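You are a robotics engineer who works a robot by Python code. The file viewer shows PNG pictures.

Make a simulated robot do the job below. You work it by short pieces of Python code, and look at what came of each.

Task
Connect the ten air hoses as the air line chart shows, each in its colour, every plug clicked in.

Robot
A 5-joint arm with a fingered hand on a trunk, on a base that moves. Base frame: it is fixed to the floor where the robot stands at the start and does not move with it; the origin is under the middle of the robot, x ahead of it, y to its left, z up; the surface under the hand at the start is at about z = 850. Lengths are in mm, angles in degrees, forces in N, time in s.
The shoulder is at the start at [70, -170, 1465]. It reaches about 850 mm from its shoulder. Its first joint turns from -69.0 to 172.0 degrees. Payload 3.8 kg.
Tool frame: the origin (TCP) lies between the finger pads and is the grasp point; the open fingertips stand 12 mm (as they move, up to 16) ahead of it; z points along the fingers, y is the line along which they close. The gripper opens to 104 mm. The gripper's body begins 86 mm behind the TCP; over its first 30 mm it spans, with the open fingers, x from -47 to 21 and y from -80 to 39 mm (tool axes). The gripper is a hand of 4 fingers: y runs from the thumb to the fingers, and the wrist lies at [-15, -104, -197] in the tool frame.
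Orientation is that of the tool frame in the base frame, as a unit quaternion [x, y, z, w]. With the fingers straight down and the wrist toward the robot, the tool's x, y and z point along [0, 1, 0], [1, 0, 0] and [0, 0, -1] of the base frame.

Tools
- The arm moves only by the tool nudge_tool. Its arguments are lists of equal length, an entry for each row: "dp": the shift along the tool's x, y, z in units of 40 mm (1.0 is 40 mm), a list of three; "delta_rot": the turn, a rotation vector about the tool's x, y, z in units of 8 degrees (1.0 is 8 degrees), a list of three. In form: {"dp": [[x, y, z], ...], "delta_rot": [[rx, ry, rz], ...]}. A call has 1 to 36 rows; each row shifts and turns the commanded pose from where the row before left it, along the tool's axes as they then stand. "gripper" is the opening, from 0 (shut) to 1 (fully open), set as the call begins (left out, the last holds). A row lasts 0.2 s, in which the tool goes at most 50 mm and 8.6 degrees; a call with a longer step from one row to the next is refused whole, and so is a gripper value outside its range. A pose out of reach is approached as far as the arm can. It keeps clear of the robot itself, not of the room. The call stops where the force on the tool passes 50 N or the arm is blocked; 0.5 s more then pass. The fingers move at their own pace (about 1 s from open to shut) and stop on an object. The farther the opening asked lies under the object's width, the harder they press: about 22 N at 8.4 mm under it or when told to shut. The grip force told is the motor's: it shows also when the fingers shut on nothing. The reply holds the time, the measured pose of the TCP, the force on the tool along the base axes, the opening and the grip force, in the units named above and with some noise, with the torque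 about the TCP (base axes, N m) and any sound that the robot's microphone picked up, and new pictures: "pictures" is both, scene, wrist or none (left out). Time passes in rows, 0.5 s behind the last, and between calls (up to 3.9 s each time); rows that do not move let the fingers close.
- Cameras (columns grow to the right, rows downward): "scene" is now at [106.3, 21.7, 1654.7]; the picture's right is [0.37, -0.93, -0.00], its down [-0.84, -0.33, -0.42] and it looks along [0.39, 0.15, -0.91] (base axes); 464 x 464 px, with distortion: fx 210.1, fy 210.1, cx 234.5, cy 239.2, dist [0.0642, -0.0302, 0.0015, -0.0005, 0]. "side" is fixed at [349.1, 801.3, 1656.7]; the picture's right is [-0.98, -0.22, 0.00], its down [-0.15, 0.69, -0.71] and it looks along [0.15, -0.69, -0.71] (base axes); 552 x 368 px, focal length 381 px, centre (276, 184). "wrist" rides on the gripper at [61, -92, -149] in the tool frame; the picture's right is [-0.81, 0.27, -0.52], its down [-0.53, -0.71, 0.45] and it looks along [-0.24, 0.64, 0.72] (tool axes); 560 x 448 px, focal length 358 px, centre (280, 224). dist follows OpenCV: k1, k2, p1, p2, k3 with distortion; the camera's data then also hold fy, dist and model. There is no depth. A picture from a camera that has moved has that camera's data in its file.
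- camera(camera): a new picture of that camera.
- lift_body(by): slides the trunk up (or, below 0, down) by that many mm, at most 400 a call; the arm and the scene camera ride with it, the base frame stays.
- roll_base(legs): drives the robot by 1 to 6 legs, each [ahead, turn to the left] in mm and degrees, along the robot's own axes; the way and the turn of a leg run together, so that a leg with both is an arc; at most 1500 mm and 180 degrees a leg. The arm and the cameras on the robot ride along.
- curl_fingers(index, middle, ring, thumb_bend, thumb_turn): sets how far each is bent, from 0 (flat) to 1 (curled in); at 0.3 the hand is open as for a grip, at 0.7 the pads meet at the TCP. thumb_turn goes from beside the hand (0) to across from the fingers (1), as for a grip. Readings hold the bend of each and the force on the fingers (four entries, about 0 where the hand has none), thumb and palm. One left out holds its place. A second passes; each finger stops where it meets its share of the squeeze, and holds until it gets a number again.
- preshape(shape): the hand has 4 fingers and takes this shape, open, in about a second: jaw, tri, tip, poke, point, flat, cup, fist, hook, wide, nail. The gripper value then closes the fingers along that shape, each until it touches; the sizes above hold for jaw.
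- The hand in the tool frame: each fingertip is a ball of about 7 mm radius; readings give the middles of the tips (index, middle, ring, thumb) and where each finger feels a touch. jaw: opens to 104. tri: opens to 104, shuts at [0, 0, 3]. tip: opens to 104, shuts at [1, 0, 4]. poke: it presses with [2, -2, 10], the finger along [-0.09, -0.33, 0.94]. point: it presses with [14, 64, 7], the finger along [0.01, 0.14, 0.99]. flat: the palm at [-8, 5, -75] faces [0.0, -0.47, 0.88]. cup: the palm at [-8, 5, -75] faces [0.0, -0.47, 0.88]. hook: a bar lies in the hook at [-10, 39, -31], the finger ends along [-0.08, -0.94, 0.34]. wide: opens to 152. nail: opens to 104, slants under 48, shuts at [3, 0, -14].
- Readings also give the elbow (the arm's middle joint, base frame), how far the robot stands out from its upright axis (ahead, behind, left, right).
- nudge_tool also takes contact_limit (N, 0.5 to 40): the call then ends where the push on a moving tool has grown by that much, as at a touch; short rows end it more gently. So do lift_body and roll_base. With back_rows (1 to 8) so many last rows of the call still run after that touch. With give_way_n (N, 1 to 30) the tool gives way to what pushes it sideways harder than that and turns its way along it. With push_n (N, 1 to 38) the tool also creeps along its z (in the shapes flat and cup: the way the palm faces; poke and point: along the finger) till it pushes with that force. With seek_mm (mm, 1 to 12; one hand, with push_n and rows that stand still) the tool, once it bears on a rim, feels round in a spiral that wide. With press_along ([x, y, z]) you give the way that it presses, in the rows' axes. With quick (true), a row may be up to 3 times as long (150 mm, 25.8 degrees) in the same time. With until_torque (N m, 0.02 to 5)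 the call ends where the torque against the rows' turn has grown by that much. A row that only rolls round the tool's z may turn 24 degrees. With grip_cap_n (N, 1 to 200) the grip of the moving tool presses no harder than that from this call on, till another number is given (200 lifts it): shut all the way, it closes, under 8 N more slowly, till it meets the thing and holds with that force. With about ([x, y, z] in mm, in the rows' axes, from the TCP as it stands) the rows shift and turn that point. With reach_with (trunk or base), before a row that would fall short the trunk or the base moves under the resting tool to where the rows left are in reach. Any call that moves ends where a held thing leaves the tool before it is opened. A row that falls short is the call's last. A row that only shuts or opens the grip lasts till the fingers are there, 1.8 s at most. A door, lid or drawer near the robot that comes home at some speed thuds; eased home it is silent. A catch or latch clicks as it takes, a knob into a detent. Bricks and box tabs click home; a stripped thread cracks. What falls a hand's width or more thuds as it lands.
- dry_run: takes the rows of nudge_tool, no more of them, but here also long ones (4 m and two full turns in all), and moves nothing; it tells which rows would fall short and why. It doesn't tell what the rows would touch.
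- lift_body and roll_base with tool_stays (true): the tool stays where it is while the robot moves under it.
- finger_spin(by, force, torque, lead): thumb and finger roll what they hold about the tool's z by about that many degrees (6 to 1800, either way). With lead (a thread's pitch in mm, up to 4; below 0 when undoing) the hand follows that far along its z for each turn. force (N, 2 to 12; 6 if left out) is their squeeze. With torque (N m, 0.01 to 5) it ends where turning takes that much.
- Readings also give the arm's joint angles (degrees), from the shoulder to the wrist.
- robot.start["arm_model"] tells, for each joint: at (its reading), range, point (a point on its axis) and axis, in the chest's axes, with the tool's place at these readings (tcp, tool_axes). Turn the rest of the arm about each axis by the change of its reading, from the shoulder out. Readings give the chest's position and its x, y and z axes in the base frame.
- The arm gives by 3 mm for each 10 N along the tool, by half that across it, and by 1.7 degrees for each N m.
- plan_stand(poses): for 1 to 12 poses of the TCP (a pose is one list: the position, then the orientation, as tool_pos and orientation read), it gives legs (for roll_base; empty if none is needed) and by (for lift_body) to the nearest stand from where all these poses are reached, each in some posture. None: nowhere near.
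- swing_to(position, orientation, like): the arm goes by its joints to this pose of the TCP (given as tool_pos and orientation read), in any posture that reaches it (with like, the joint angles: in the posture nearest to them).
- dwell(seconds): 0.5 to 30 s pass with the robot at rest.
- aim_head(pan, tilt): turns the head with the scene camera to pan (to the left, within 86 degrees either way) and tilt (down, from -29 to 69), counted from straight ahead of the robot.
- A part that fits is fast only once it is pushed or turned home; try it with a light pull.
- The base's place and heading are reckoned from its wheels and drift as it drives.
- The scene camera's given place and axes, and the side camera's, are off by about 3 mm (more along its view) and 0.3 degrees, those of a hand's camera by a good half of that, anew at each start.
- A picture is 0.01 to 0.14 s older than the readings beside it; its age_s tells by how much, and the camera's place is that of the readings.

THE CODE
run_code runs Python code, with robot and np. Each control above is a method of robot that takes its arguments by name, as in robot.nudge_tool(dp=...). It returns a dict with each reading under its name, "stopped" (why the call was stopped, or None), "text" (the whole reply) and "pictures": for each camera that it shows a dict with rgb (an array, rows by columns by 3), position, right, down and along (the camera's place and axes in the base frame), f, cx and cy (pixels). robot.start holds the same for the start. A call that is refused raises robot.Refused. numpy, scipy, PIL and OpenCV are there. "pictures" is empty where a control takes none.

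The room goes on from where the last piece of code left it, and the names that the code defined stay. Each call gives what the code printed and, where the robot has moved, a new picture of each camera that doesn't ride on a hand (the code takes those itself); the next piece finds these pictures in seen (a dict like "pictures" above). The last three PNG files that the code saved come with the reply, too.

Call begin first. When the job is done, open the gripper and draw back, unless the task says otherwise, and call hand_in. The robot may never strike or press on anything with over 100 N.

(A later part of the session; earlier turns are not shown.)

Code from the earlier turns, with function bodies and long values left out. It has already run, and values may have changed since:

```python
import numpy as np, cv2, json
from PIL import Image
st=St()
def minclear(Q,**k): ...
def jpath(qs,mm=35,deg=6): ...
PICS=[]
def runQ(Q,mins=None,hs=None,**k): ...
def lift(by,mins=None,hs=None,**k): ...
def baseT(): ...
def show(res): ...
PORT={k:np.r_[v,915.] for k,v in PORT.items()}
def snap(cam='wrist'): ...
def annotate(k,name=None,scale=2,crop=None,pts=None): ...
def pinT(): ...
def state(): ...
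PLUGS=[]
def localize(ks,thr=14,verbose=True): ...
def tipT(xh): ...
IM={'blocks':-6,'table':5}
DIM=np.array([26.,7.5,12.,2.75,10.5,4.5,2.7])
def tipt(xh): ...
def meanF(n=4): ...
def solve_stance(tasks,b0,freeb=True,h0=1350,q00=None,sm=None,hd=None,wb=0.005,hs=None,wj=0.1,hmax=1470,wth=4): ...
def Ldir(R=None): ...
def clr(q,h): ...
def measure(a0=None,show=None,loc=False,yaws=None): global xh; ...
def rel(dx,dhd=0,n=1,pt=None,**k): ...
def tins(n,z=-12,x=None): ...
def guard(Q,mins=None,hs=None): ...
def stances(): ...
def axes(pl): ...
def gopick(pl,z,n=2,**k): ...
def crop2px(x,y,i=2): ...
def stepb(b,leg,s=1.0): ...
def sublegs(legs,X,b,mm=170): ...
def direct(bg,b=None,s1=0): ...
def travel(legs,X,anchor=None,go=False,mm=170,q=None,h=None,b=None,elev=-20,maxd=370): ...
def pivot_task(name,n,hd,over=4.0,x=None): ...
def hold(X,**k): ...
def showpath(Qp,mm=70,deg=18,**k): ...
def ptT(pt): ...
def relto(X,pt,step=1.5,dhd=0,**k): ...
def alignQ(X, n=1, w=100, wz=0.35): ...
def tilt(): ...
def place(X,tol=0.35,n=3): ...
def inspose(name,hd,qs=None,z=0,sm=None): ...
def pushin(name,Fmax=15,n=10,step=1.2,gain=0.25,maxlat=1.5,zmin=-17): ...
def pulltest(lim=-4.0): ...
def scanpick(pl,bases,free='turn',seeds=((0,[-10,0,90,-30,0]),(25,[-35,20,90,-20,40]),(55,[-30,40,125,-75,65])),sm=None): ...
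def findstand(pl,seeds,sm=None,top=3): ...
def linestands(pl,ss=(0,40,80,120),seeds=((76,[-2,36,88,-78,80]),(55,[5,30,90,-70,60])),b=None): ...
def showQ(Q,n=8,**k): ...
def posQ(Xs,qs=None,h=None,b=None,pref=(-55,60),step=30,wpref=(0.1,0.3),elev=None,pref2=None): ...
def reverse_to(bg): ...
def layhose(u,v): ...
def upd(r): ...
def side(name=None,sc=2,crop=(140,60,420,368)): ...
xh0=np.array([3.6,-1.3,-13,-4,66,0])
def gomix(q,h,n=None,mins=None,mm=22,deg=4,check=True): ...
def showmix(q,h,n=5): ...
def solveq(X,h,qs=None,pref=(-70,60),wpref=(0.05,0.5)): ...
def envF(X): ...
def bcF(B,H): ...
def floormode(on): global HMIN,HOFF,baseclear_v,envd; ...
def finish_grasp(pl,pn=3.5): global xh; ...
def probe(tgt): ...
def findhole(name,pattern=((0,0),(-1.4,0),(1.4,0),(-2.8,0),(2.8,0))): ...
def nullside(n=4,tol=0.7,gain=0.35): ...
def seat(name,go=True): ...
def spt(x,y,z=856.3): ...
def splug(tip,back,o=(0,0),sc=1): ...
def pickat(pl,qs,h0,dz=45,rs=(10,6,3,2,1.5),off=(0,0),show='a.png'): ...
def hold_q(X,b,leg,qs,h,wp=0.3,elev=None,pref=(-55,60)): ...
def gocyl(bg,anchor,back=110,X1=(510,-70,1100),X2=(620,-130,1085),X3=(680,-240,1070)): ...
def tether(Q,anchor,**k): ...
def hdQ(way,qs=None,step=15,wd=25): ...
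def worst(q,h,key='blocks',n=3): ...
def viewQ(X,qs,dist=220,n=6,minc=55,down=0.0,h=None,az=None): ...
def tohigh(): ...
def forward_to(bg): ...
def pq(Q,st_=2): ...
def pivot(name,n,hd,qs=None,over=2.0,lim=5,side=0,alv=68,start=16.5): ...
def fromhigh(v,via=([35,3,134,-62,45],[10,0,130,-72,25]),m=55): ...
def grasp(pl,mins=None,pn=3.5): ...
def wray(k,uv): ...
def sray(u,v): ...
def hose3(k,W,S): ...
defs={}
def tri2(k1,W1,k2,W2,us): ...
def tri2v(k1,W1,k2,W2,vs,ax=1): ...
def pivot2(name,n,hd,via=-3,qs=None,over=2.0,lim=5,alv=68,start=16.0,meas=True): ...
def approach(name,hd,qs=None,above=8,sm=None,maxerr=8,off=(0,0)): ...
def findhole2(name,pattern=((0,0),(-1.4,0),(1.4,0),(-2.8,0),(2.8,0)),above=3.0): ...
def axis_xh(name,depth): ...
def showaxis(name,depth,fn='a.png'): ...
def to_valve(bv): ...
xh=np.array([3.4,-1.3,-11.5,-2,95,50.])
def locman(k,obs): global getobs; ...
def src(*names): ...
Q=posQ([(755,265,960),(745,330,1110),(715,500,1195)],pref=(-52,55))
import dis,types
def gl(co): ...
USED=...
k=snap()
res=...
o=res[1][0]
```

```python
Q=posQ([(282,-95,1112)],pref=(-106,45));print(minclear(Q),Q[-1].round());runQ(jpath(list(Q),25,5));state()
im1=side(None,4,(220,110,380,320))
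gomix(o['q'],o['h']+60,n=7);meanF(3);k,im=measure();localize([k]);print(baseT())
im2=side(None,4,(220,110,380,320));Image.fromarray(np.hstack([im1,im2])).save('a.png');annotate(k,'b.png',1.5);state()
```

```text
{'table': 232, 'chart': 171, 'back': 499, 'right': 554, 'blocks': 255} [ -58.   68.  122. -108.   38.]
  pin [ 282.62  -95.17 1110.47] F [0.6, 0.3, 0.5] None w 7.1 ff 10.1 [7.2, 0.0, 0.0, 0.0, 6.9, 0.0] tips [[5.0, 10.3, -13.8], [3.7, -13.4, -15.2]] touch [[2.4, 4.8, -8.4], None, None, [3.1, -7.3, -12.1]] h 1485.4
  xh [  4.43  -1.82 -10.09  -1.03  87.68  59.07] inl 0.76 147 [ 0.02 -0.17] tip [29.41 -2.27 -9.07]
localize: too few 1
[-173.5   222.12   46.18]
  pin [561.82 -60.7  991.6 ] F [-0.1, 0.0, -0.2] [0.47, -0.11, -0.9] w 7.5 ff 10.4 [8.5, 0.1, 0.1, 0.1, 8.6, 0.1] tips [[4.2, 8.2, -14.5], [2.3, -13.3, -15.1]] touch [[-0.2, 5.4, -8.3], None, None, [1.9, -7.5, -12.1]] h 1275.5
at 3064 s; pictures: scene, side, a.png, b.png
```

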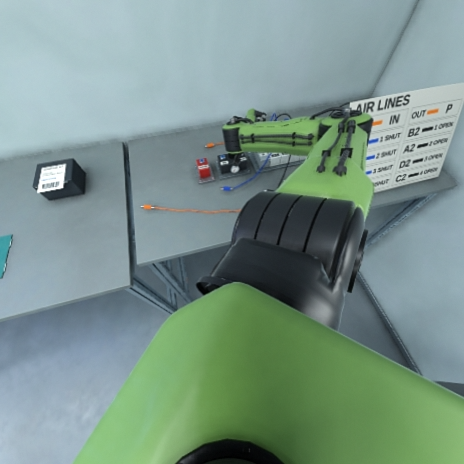

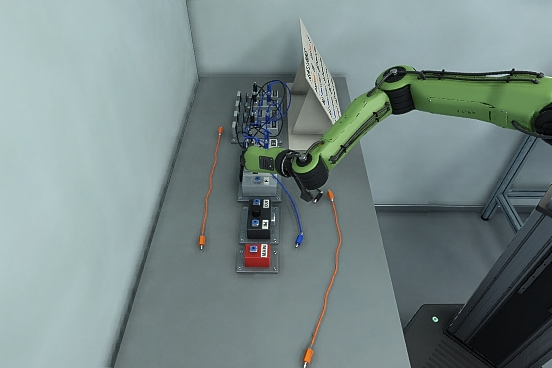

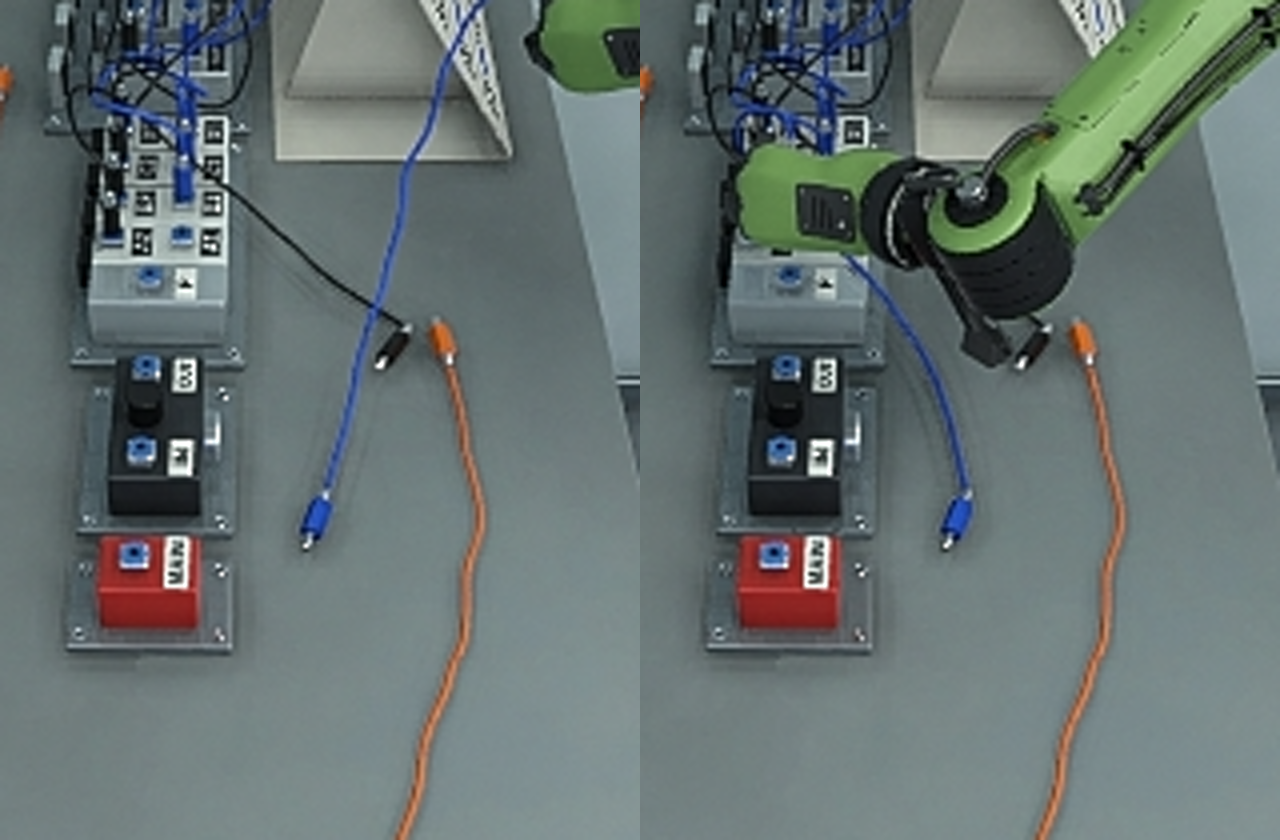

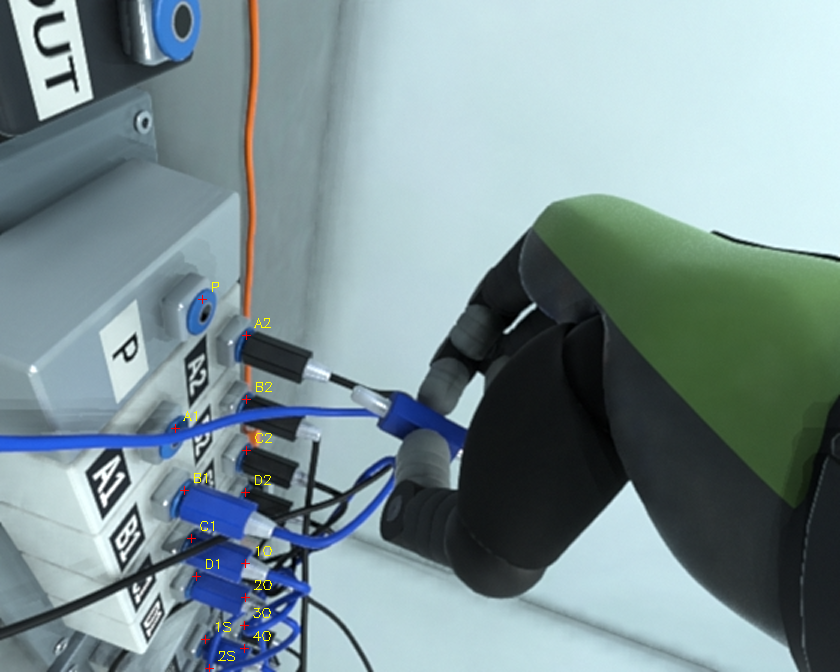

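```python
src('locman','tri2v','wray','getobs')
Image.fromarray(np.hstack([annotate(k,None,6,(90,0,160,70)),annotate(k,None,6,(100,175,170,245)),annotate(k,None,6,(80,260,150,330))])).save('a.png')
```

```text
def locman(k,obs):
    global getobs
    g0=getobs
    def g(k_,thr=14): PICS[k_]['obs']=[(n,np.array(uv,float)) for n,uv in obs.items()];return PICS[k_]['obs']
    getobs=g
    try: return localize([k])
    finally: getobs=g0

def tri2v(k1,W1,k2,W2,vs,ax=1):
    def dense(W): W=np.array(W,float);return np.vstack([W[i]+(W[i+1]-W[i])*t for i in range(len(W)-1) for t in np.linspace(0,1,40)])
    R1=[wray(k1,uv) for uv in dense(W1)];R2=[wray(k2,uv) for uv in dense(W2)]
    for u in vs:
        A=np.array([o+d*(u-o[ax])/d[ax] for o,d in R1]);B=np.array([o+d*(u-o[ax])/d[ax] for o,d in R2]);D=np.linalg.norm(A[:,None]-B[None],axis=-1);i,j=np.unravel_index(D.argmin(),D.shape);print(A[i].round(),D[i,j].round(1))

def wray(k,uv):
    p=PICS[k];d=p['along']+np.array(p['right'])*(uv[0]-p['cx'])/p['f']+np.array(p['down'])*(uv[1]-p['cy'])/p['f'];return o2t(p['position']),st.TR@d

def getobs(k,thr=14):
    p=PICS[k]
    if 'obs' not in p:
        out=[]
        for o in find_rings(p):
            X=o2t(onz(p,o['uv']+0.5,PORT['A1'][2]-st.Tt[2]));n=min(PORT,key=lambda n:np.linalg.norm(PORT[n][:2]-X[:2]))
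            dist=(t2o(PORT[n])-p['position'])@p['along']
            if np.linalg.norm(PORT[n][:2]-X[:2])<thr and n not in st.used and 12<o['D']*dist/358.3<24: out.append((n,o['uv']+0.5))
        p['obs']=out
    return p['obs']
at 3064 s; pictures: a.png
```

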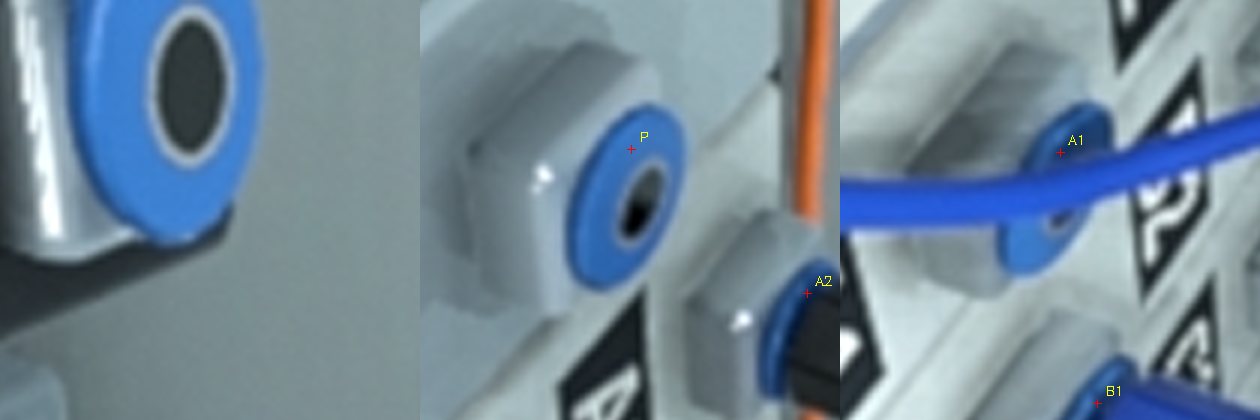

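```python
locman(k,{'OUT':(118.5,14.3),'P':(134.8,207.9),'A1':(116,291.3)});print(baseT(),pinT());k1=k
rel([0,25,0],n=3);meanF(3);k2=snap();localize([k2]);annotate(k2,'a.png',1.5);annotate(k1,'b.png',1.5);state()
```

```text
localize n 3 shift [-0.57  5.95  0.45  0.88] rms 0.14 dz 0.54
[-176.05  222.32   46.63] [561.46 -54.72 992.48]
localize n 2 shift [ 1.24 -2.28 -0.15 -0.24] rms 0.02 dz 0.3
  pin [561.99 -29.09 990.7 ] F [-1.2, -0.2, -0.1] [0.28, 0.06, 0.07] w 7.5 ff 10.1 [8.6, 0.1, 0.1, 0.0, 8.7, 0.0] tips [[4.2, 8.2, -14.5], [2.3, -13.3, -15.1]] touch [[0.6, 4.9, -9.0], None, None, [1.9, -8.2, -12.1]] h 1270.8
at 3066 s; pictures: scene, side, a.png, b.png
```

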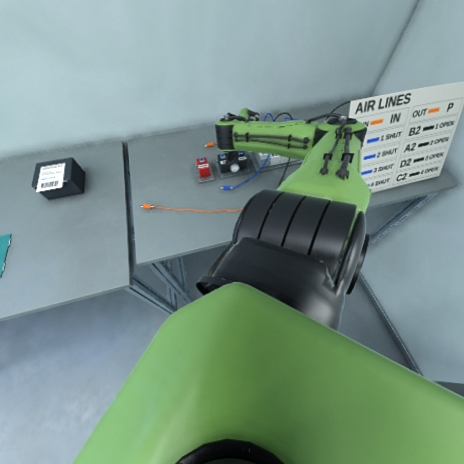

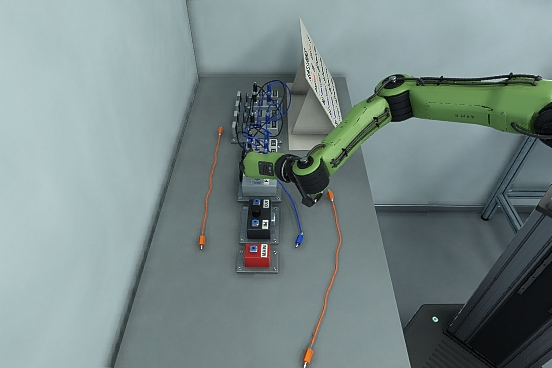

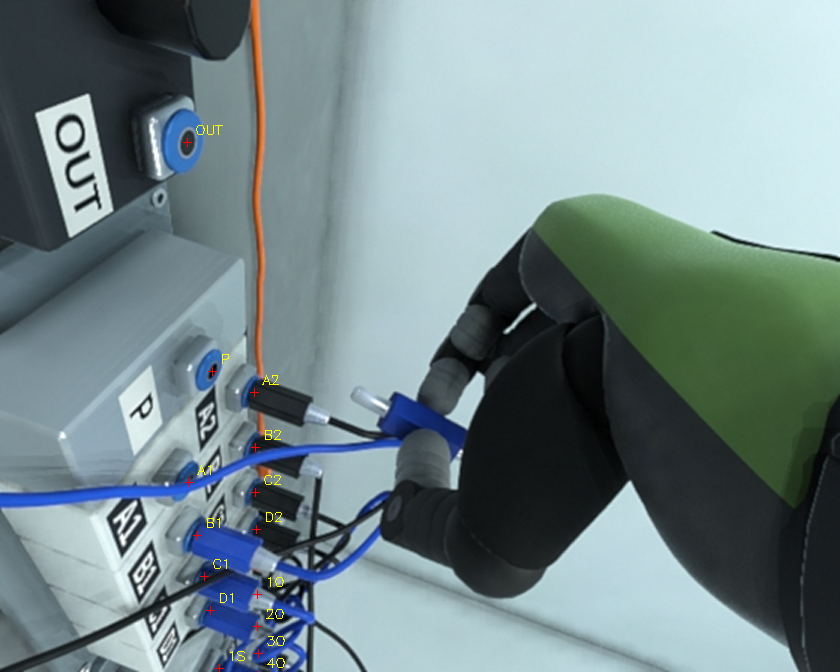

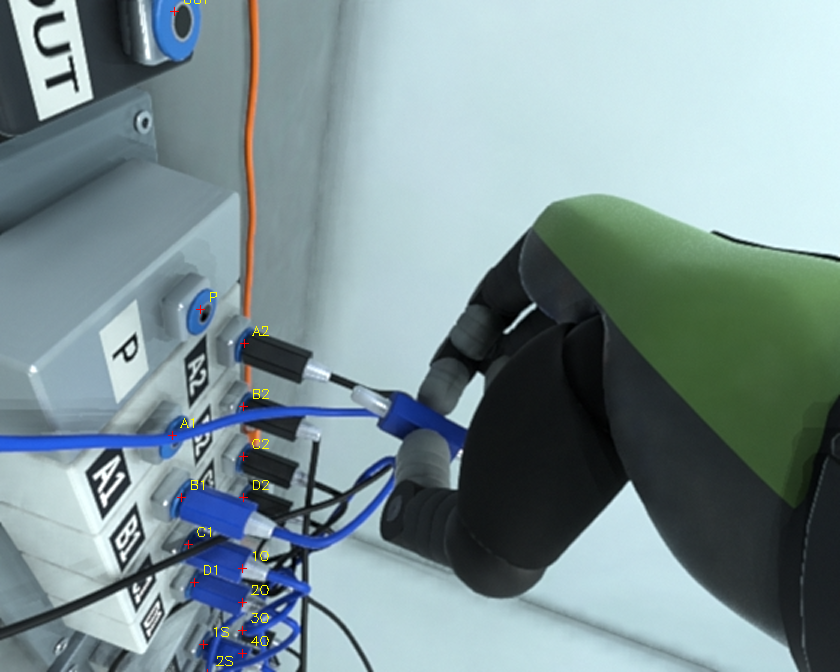

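```python
rel([0,-20,0],n=2)
pivot('P',(0,1),-44,over=3.0)
k=snap();annotate(k,'b.png',1.5)
```

```text
pivot [-19.  73.  87. -82.  32.] 1222 0.0 -44 L [-0.12  0.99  0.  ] {'table': 59, 'chart': 182, 'back': 234, 'right': 613, 'blocks': 14}
  xh [  4.44  -1.78 -10.67  -0.46  84.09  56.96] inl 0.77 146 [ 0.02 -0.33] tip [29.3  -1.99 -8.1 ]
localize: too few 1
  tip [  0.7  -17.51  -5.07]
  F [-0.04 -0.46 -0.25] short -0.04615038272912386
  xh [  4.37  -1.9  -11.49  -6.83  62.17  54.99] inl 0.88 149 [0.03 0.11] tip [26.32 -4.88  0.09]
  pin [567.99 -59.15 951.16] F [-0.4, 0.1, 0.0] [0.33, 0.15, -0.16] w 6.1 ff 10.1 [8.2, 0.0, 0.0, 0.1, 7.9, 0.0] tips [[5.2, 8.8, -14.0], [2.7, -12.1, -16.8]] touch [[5.0, 4.3, -7.6], None, None, [3.3, -7.2, -12.7]] h 1239.9
at 3079 s; pictures: scene, side, a.png, b.png
```

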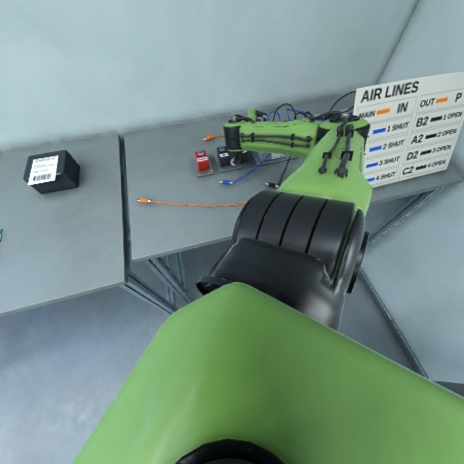

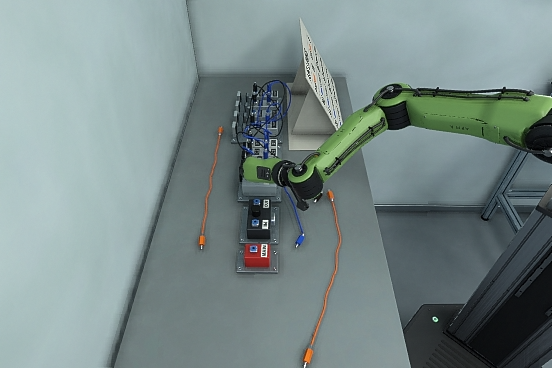

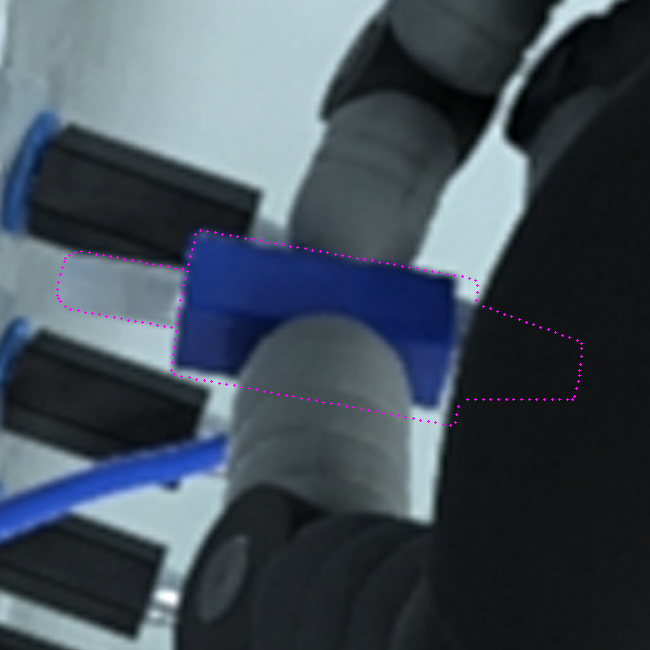

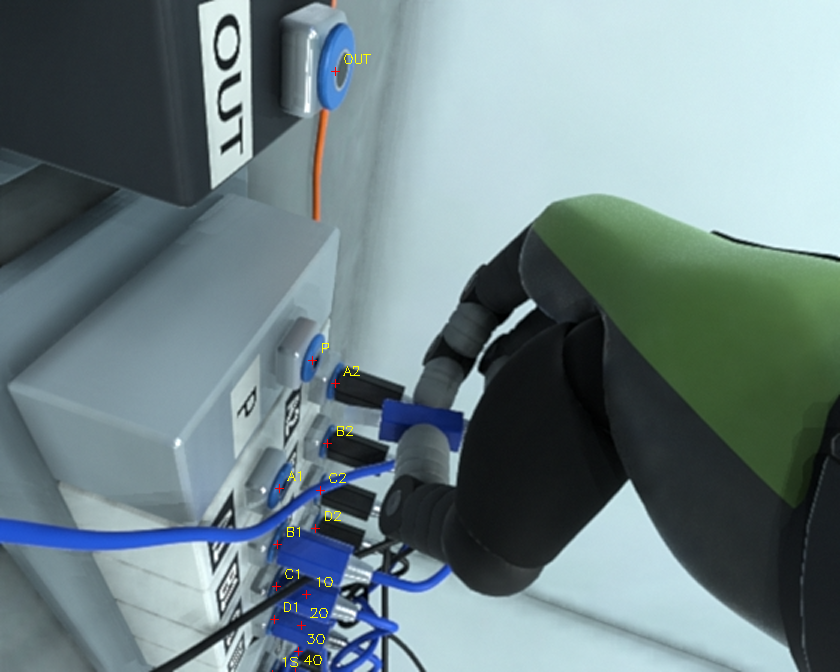

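```python
k,im=measure(a0=[60,66,72],yaws=[-8,-4,0],show='a.png')
o=inspose('A1',-44,[-27,76,88,-80,44]);print(clr(o['q'],o['h']-12))
```

```text
xh [  5.08  -1.99 -11.22  -8.17  64.28   2.94] inl 0.86 147 [ 0.01 -0.35] tip [27.37 -5.55 -0.48]
inspose [-32.  77.  88. -80.  54.] 1256 0.0 -44 {'table': 62, 'chart': 164, 'back': 255, 'right': 601, 'blocks': 12}
{'table': 49, 'chart': 157, 'back': 260, 'right': 600, 'blocks': 8}
at 3080 s; pictures: scene, side, a.png
```

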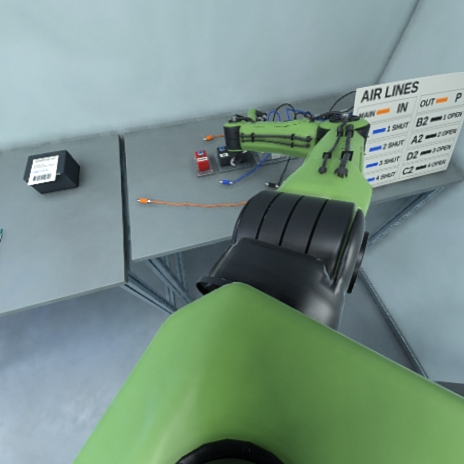

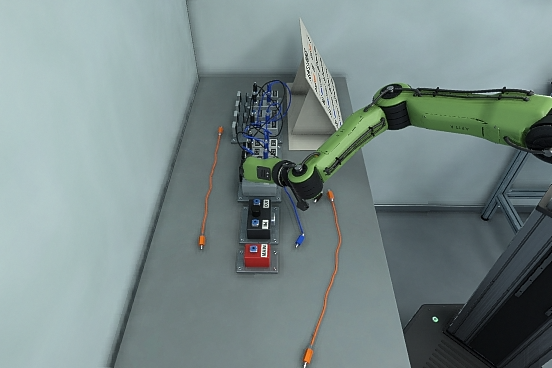

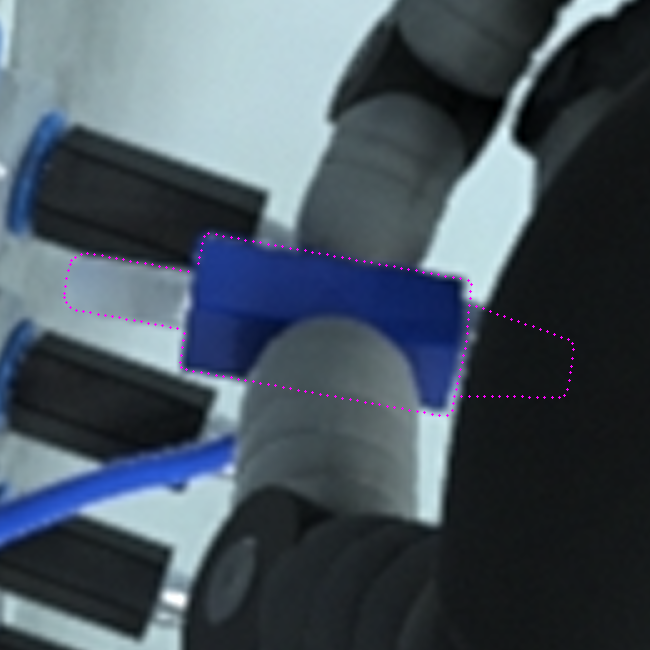

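```python
approach('A1',-44,[-32,77,88,-80,54])
k,im=measure();print(tipT(xh)-PORT['A1'],tilt())
annotate(k,'a.png',1.5)
Image.fromarray(annotate(k,None,4,(150,190,350,350))).save('b.png')
```

```text
inspose [-32.  77.  88. -80.  54.] 1256 0.0 -44 {'table': 62, 'chart': 164, 'back': 255, 'right': 601, 'blocks': 12}
  xh [ 3.69 -1.55 -8.79 -4.97 62.8  -0.5 ] inl 0.85 153 [0.04 0.29] tip [25.84 -3.72  2.59]
[ 3.38 -2.83  6.56] 3.060000984494366
at 3085 s; pictures: scene, side, a.png, b.png
```

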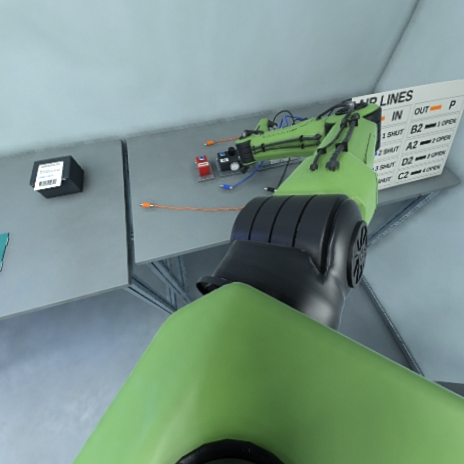

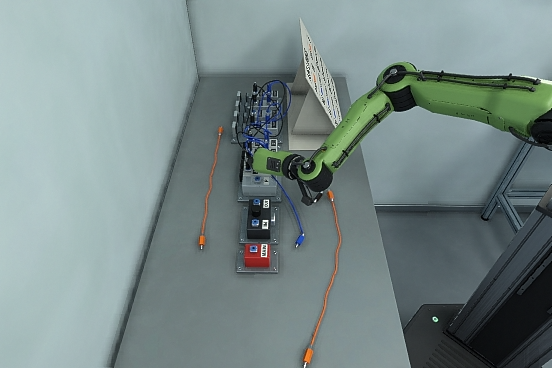

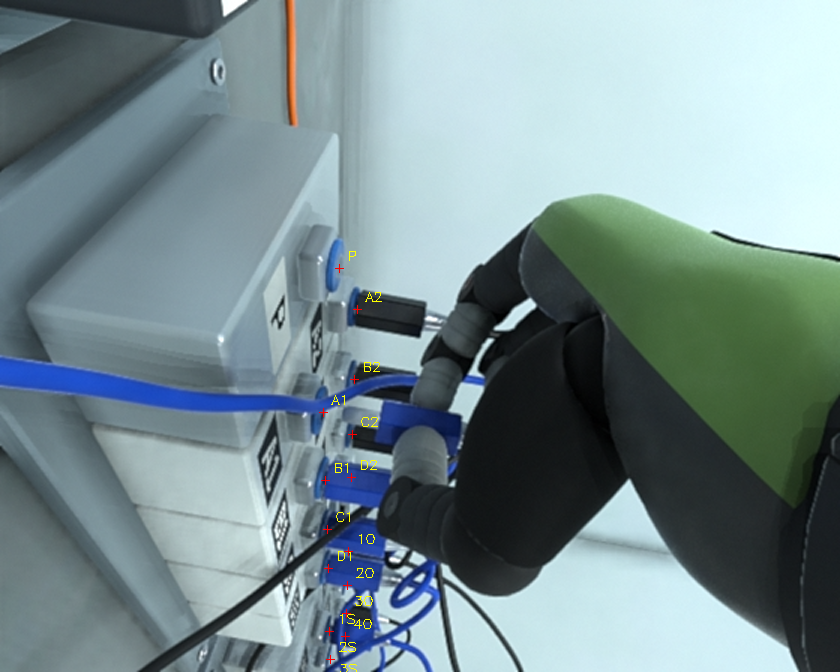

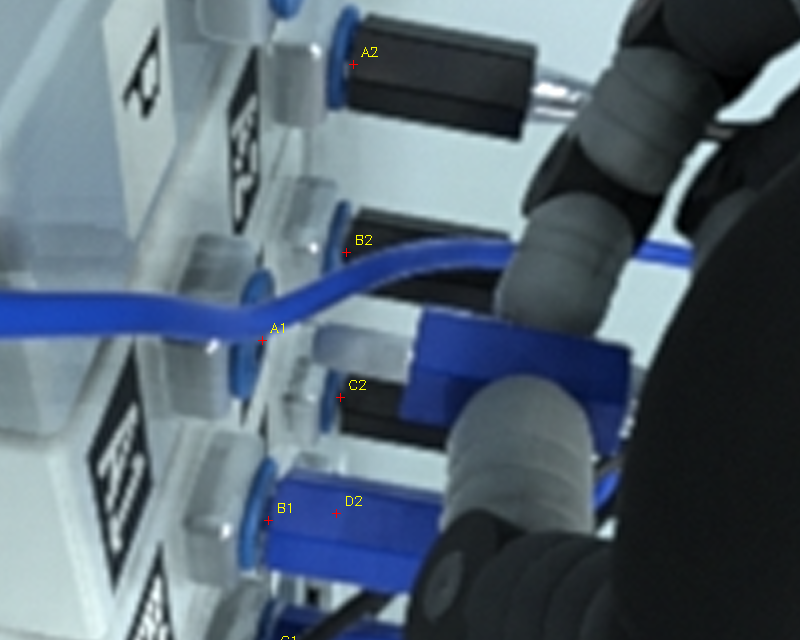

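```python
print(DIM);kA=k;p=PICS[kA];o_,d_=wray(kA,(p['cx'],p['cy']));print('depth A1',(PORT['A1']-o_)@d_)
for (X_,Y_,w_) in [(0,315,44),(130,313,41),(200,322,36),(250,322,33),(300,300,31),(380,265,30),(450,252,28),(500,255,27)]:
    uv=(150+X_/4,190+Y_/4);o_,d_=wray(kA,uv);print(X_,(o_+d_*4*358/(w_/4)).round(), (o_+d_*(911.5-o_[2])/d_[2]).round())
kB=kA-2;print(PICS[kB]['position'],PICS[kA-1]['position'],PICS[kA]['position'])
W1=np.array([(0,372),(100,385),(200,398),(270,403),(318,404),(350,393),(385,381),(415,379)])/1.5
W2=np.array([(0,530),(100,540),(200,538),(250,534),(280,520),(310,497),(350,477),(393,466)])/1.5
tri2v(kA,W1,kB,W2,[500,510,520,530,540,550,560,570,580],ax=0)
```

```text
[26.    7.5  12.    2.75 10.5   4.5   2.7 ]
depth A1 171.28703295535493
0 [520. -58. 893.] [489. -13. 912.]
130 [527. -64. 902.] [505. -34. 912.]
200 [539. -80. 904.] [519. -53. 912.]
250 [549. -91. 907.] [534. -72. 912.]
300 [558. -98. 911.] [556. -95. 912.]
380 [566. -98. 920.] [ 620. -164.  912.]
450 [ 578. -106.  928.] [ 785. -352.  912.]
500 [ 583. -112.  935.] [ 1494. -1182.   912.]
[441.62 141.79 947.46] [441.54 141.87 947.55] [432.33 114.69 938.19]
[500. -22. 925.] 0.0
[510. -31. 928.] 0.0
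[520. -41. 928.] 0.0
[530. -51. 930.] 0.1
[540. -62. 932.] 0.1
[550. -72. 935.] 0.1
[560. -83. 936.] 1.2
[570. -95. 936.] 3.3
[ 580. -107.  936.] 5.3
at 3085 s; pictures: none, as the robot has not moved
```

```python
k,im=measure(a0=[62,66],yaws=[-8,-5]);
nv=np.array([0.76,0.65,0]);A=PORT['A1']
relto(A-8*nv+[0,0,7],tipt(xh),3);relto(A-8*nv+[0,0,1.3],tipt(xh),1.5,contact_limit=2);print(st.r['stopped'],tipT(xh)-A,meanF(3))
ims=[annotate(snap(),None,3,(150,190,350,350))]
relto(A+22*nv+[0,0,1.3],tipt(xh),2,contact_limit=2.5);print(st.r['stopped'],tipT(xh)-A,meanF(3));ims.append(annotate(snap(),None,3,(150,190,350,350)))
relto(A+[0,0,4],tipt(xh),3,contact_limit=2.5);print(st.r['stopped'],tipT(xh)-A,meanF(3));k=snap();ims.append(annotate(k,None,3,(150,190,350,350)))
Image.fromarray(np.hstack(ims)).save('a.png');state()
```

```text
xh [ 3.77 -1.33 -8.77 -1.27 64.04 -0.9 ] inl 0.86 160 [0.03 0.19] tip [26.24 -1.89  2.17]
None [-6.08 -6.83  1.64] [ 0.01 -0.21  1.06]
None [16.54 14.07  1.6 ] [ 0.21 -0.43 -0.08]
None [0.71 1.08 4.35] [ 0.23  0.4  -0.11]
  pin [543.91 -86.2  941.49] F [-0.6, 0.5, 0.4] [-0.16, 0.73, 0.34] w 5.4 ff 10.0 [9.4, 0.0, 0.0, 0.0, 9.2, 0.1] tips [[4.1, 8.2, -14.0], [3.7, -11.5, -15.2]] touch [[0.4, 5.4, -8.5], None, None, [2.4, -6.7, -12.1]] h 1262.6
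at 3096 s; pictures: scene, side, a.png
```

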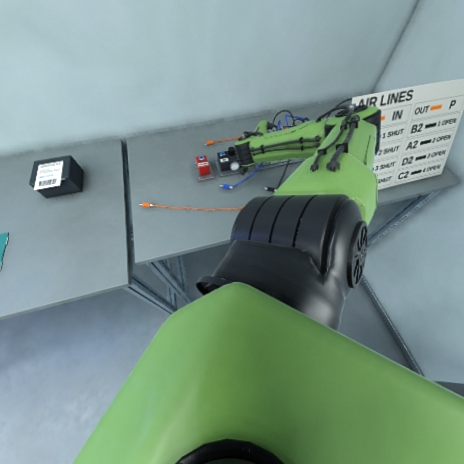

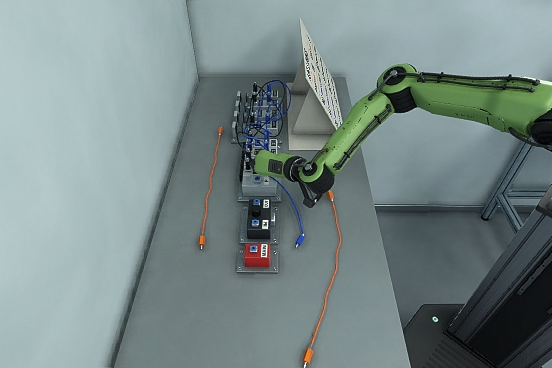

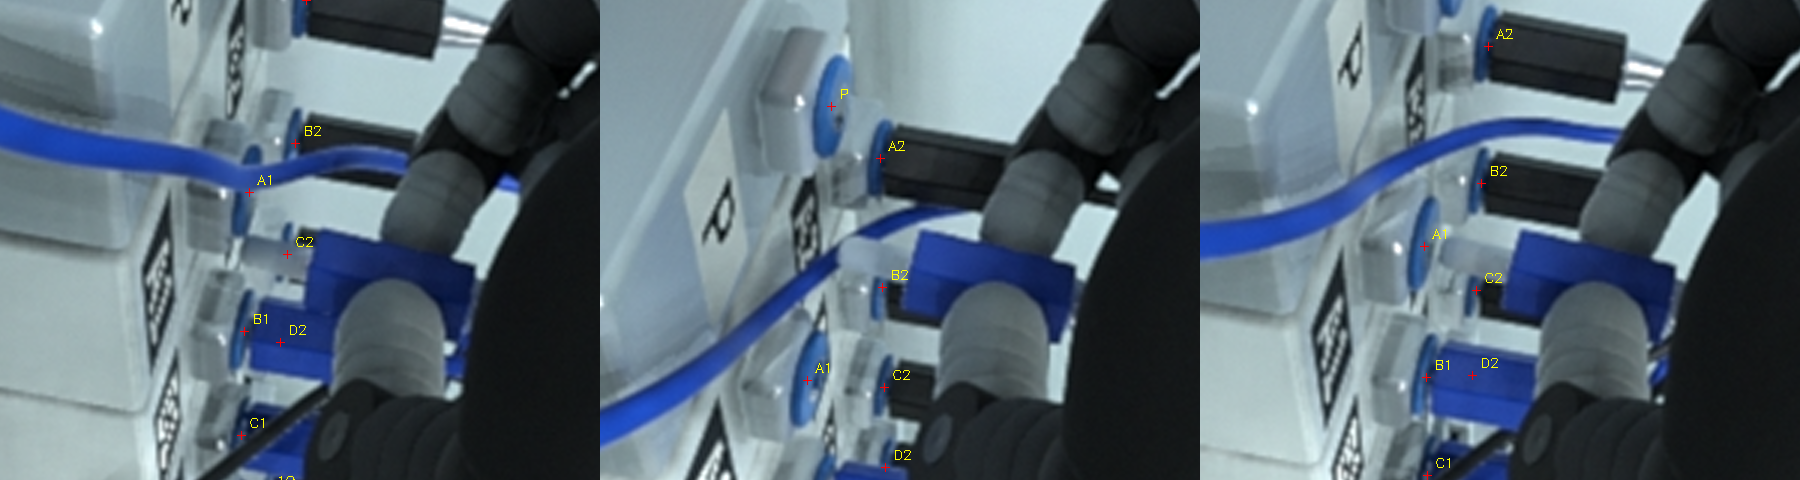

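```python
src('touchdown','probe','up','ring_off','viewdir','showaxis','axis_xh','relto','rel','gpT')
ok,tgt=findhole('A1');print(ok,tgt,tipT(xh)-PORT['A1'],meanF(3));state()
k=snap();Image.fromarray(annotate(k,None,4,(170,190,350,340))).save('b.png')
```

```text
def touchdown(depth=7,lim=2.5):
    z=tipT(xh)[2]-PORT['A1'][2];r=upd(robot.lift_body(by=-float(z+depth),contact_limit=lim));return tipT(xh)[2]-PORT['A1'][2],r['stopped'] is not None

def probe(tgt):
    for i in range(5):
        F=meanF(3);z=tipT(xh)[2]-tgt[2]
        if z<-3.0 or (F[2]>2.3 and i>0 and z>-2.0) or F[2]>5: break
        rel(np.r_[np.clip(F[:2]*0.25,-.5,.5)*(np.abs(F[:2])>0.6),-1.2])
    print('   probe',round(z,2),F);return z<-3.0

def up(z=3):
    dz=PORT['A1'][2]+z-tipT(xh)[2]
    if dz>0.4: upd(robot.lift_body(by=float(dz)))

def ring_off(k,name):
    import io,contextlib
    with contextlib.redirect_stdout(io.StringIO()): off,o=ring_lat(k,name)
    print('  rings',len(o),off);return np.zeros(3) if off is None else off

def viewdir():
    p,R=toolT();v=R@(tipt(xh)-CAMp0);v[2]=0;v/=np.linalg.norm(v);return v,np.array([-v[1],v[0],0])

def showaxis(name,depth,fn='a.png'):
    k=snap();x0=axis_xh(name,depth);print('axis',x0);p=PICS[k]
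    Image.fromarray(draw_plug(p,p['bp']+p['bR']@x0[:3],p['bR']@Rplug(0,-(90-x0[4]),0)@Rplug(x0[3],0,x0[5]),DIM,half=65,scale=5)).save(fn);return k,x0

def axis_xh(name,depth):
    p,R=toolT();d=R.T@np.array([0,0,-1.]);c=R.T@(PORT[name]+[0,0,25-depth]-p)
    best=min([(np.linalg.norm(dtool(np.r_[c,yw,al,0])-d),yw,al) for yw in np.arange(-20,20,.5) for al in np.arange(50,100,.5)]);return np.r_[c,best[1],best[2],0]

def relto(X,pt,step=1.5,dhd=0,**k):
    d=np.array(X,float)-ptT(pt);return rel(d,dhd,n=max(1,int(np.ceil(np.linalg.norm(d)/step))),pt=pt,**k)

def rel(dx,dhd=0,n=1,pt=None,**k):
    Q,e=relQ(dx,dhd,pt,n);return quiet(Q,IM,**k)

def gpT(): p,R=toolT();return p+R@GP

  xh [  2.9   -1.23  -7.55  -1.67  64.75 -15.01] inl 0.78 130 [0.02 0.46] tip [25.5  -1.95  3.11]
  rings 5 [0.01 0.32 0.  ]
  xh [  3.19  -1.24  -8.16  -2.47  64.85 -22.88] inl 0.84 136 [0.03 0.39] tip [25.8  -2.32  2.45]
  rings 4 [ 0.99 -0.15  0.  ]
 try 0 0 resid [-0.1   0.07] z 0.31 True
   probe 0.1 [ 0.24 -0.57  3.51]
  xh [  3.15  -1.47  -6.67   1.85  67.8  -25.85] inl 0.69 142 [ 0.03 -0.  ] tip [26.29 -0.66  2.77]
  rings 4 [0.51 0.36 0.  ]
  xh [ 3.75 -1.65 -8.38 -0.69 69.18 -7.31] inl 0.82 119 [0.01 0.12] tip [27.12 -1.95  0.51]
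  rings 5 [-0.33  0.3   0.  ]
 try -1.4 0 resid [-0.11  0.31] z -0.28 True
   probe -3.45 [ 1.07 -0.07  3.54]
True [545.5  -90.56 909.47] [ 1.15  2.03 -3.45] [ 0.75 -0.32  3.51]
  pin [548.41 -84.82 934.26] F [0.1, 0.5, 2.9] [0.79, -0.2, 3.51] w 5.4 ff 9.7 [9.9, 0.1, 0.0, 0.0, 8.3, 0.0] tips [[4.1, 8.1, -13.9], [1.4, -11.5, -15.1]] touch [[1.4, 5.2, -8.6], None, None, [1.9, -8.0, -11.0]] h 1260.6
at 3115 s; pictures: scene, side, b.png
```

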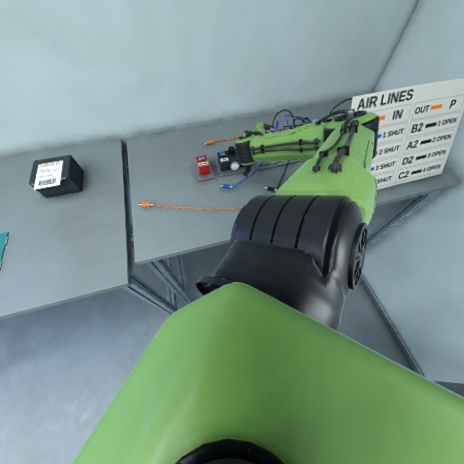

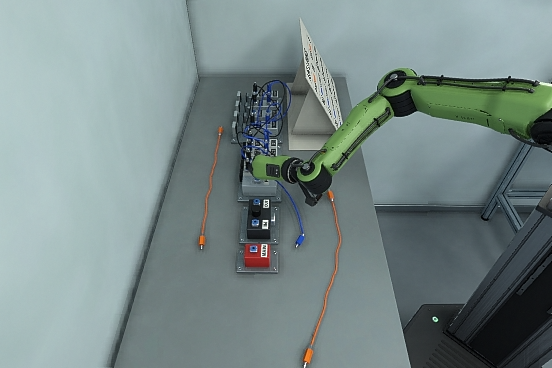

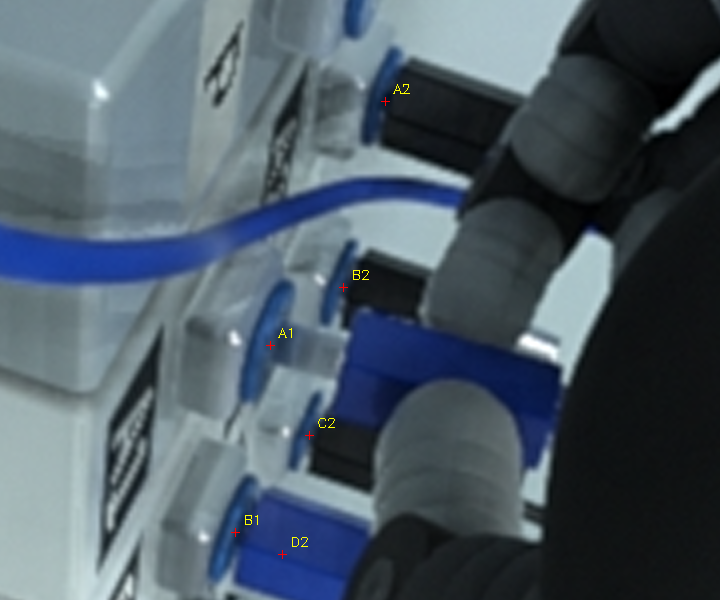

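```python
print(seat('A1'),PLUGS)
```

```text
[ 0.54  2.28 -3.92] [ 0.58 -0.59  1.57] [12.9, 11.5] 5.5 [4.5, 5.1, -7.9] [3.6, -7.0, -11.1] 
   [ 0.87  1.46 -4.04] [ 0.66 -0.26  3.31] [12.8, 11.6] 5.5 [2.9, 5.1, -8.4] [3.2, -7.5, -10.5] 
   [ 0.82  1.05 -6.02] [ 0.07 -0.7   3.44] [12.7, 11.9] 5.5 [2.0, 4.8, -9.1] [2.9, -7.7, -10.7] 
   [ 0.71  1.   -6.88] [-0.01 -0.99  4.78] [12.7, 12.1] 5.5 [1.7, 4.5, -8.9] [2.7, -7.8, -11.8] 
   [ 0.23  1.25 -8.25] [-0.15 -0.61  6.45] [13.2, 12.7] 5.6 [2.0, 6.0, -9.5] [2.2, -8.0, -11.1] 
   [-0.01  1.25 -8.93] [ 0.21 -0.2   8.52] [13.5, 12.6] 5.6 [0.8, 4.9, -9.2] [2.2, -8.4, -10.9] 
  null [-0.42 -0.44  8.71] [546.21 -84.53 928.81]
   [-0.13  1.11 -8.88] [-0.16 -0.61  8.94] [15.2, 14.9] 5.6 [2.9, 5.1, -8.9] [3.0, -8.8, -9.9] 
   [ 0.44  1.99 -8.84] [-0.13 -0.73 10.35] [15.8, 15.1] 5.6 [2.7, 5.4, -9.2] [3.2, -9.0, -10.0] 
   [  0.05   2.65 -10.09] [ 1.57 -0.47 11.2 ] [17.4, 14.8] 5.8 [4.4, 4.9, -8.6] [4.1, -9.2, -9.6] 
   >> ['heard: snap']
   [  0.14   2.42 -12.24] [-0.71 -0.54  7.62] [16.3, 15.4] 5.8 [3.8, 5.0, -9.1] [2.5, -9.4, -9.8] snap
  pull [-1.61  1.63 -5.13] rose 2.8 [15.6, 15.1] 5.8
  left [-0.01 -0.04  0.24]
True ['D2', 'D1', '3S', '3O', 'C2', 'C1', '4S', '4O', 'B2', 'B1', '1S', '1O', 'A2', 'A1']
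at 3145 s; pictures: scene, side, a.png, b.png
```

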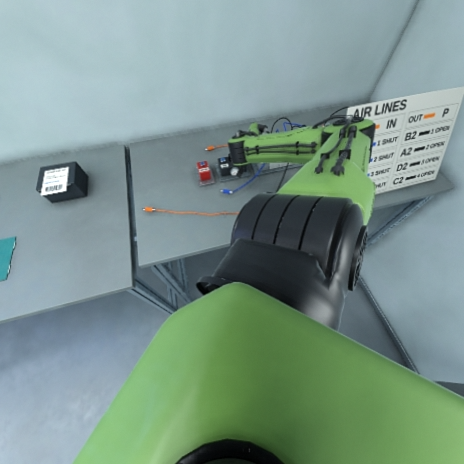

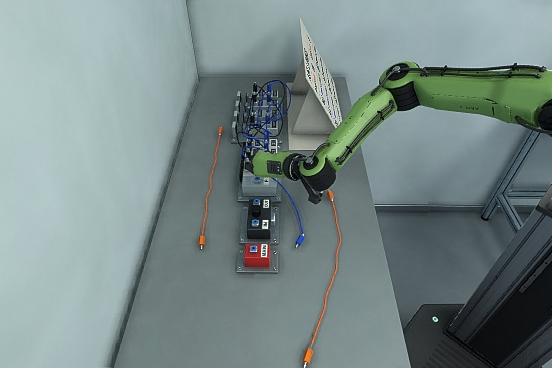

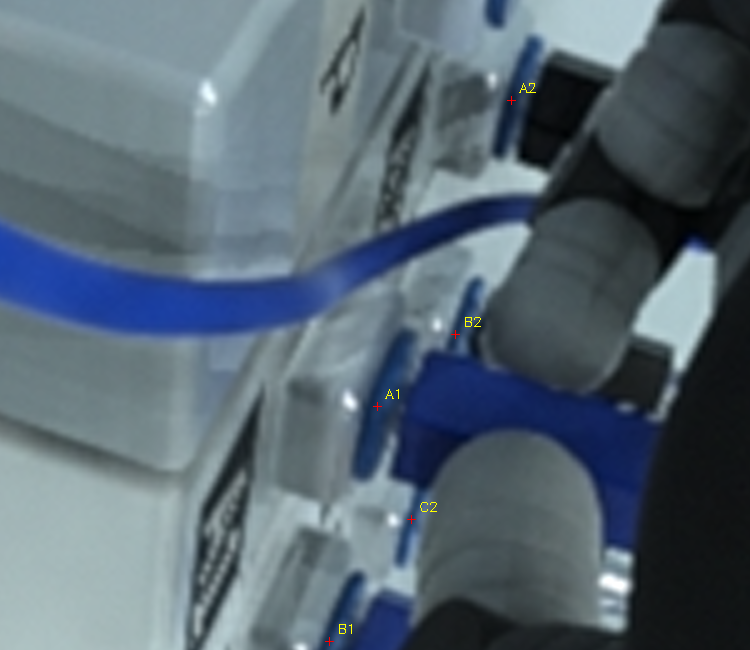

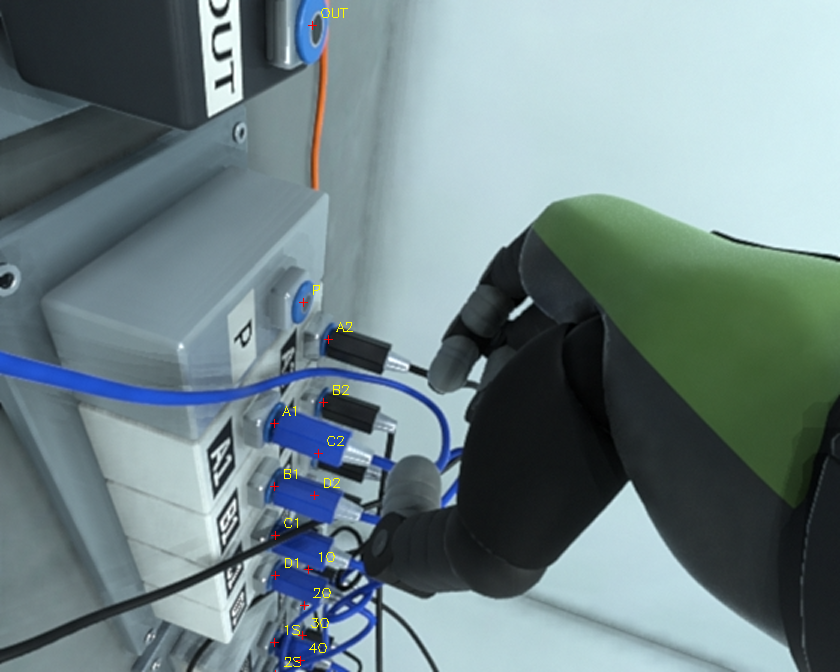

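```python
rel(Ldir()*25+[0,0,10],n=3);lift(110,mins=IM);state()
side('a.png',4,(220,110,380,320));k=snap();localize([k]);annotate(k,'b.png',1.5)
res=solve_stance([tins('2S'),pivot_task('2S',(1,0),-130,x=xh0),tins('2O'),pivot_task('2O',(1,0),-130,x=xh0)],[122,20,46],True,1400,[[8,46,28,-105,58]]*4,hd=[-130]*4,sm={'blocks':3,'chart':42});show(res)
```

```text
pin [ 540.36  -35.3  1085.49] F [0.9, -1.0, -1.4] None w 27.6 ff 0.1 [0.0, 0.1, 0.0, 0.0, 0.0, 0.1] tips [[1.9, 20.4, -14.4], [3.3, -21.5, -15.2]] touch None h 1401.6
localize: too few 1
base [138.39  67.98  38.09] cost 45.6 [ 34.84 467.98  67.01 348.29 385.  ]
    q [   5.   43.   26. -100.   63.] h 1436 err 2.6 hd -131 [50, 47, 115, 305, 0]
    q [   3.   42.   28. -100.   58.] h 1450 err 5.2 hd -129 [54, 45, 126, 307, -2]
    q [  10.   49.   28. -108.   57.] h 1374 err 3.0 hd -134 [52, 42, 60, 305, 6]
    q [  13.   49.   23. -107.   53.] h 1379 err 1.3 hd -137 [55, 54, 62, 305, 2]
at 3148 s; pictures: scene, side, a.png, b.png
```

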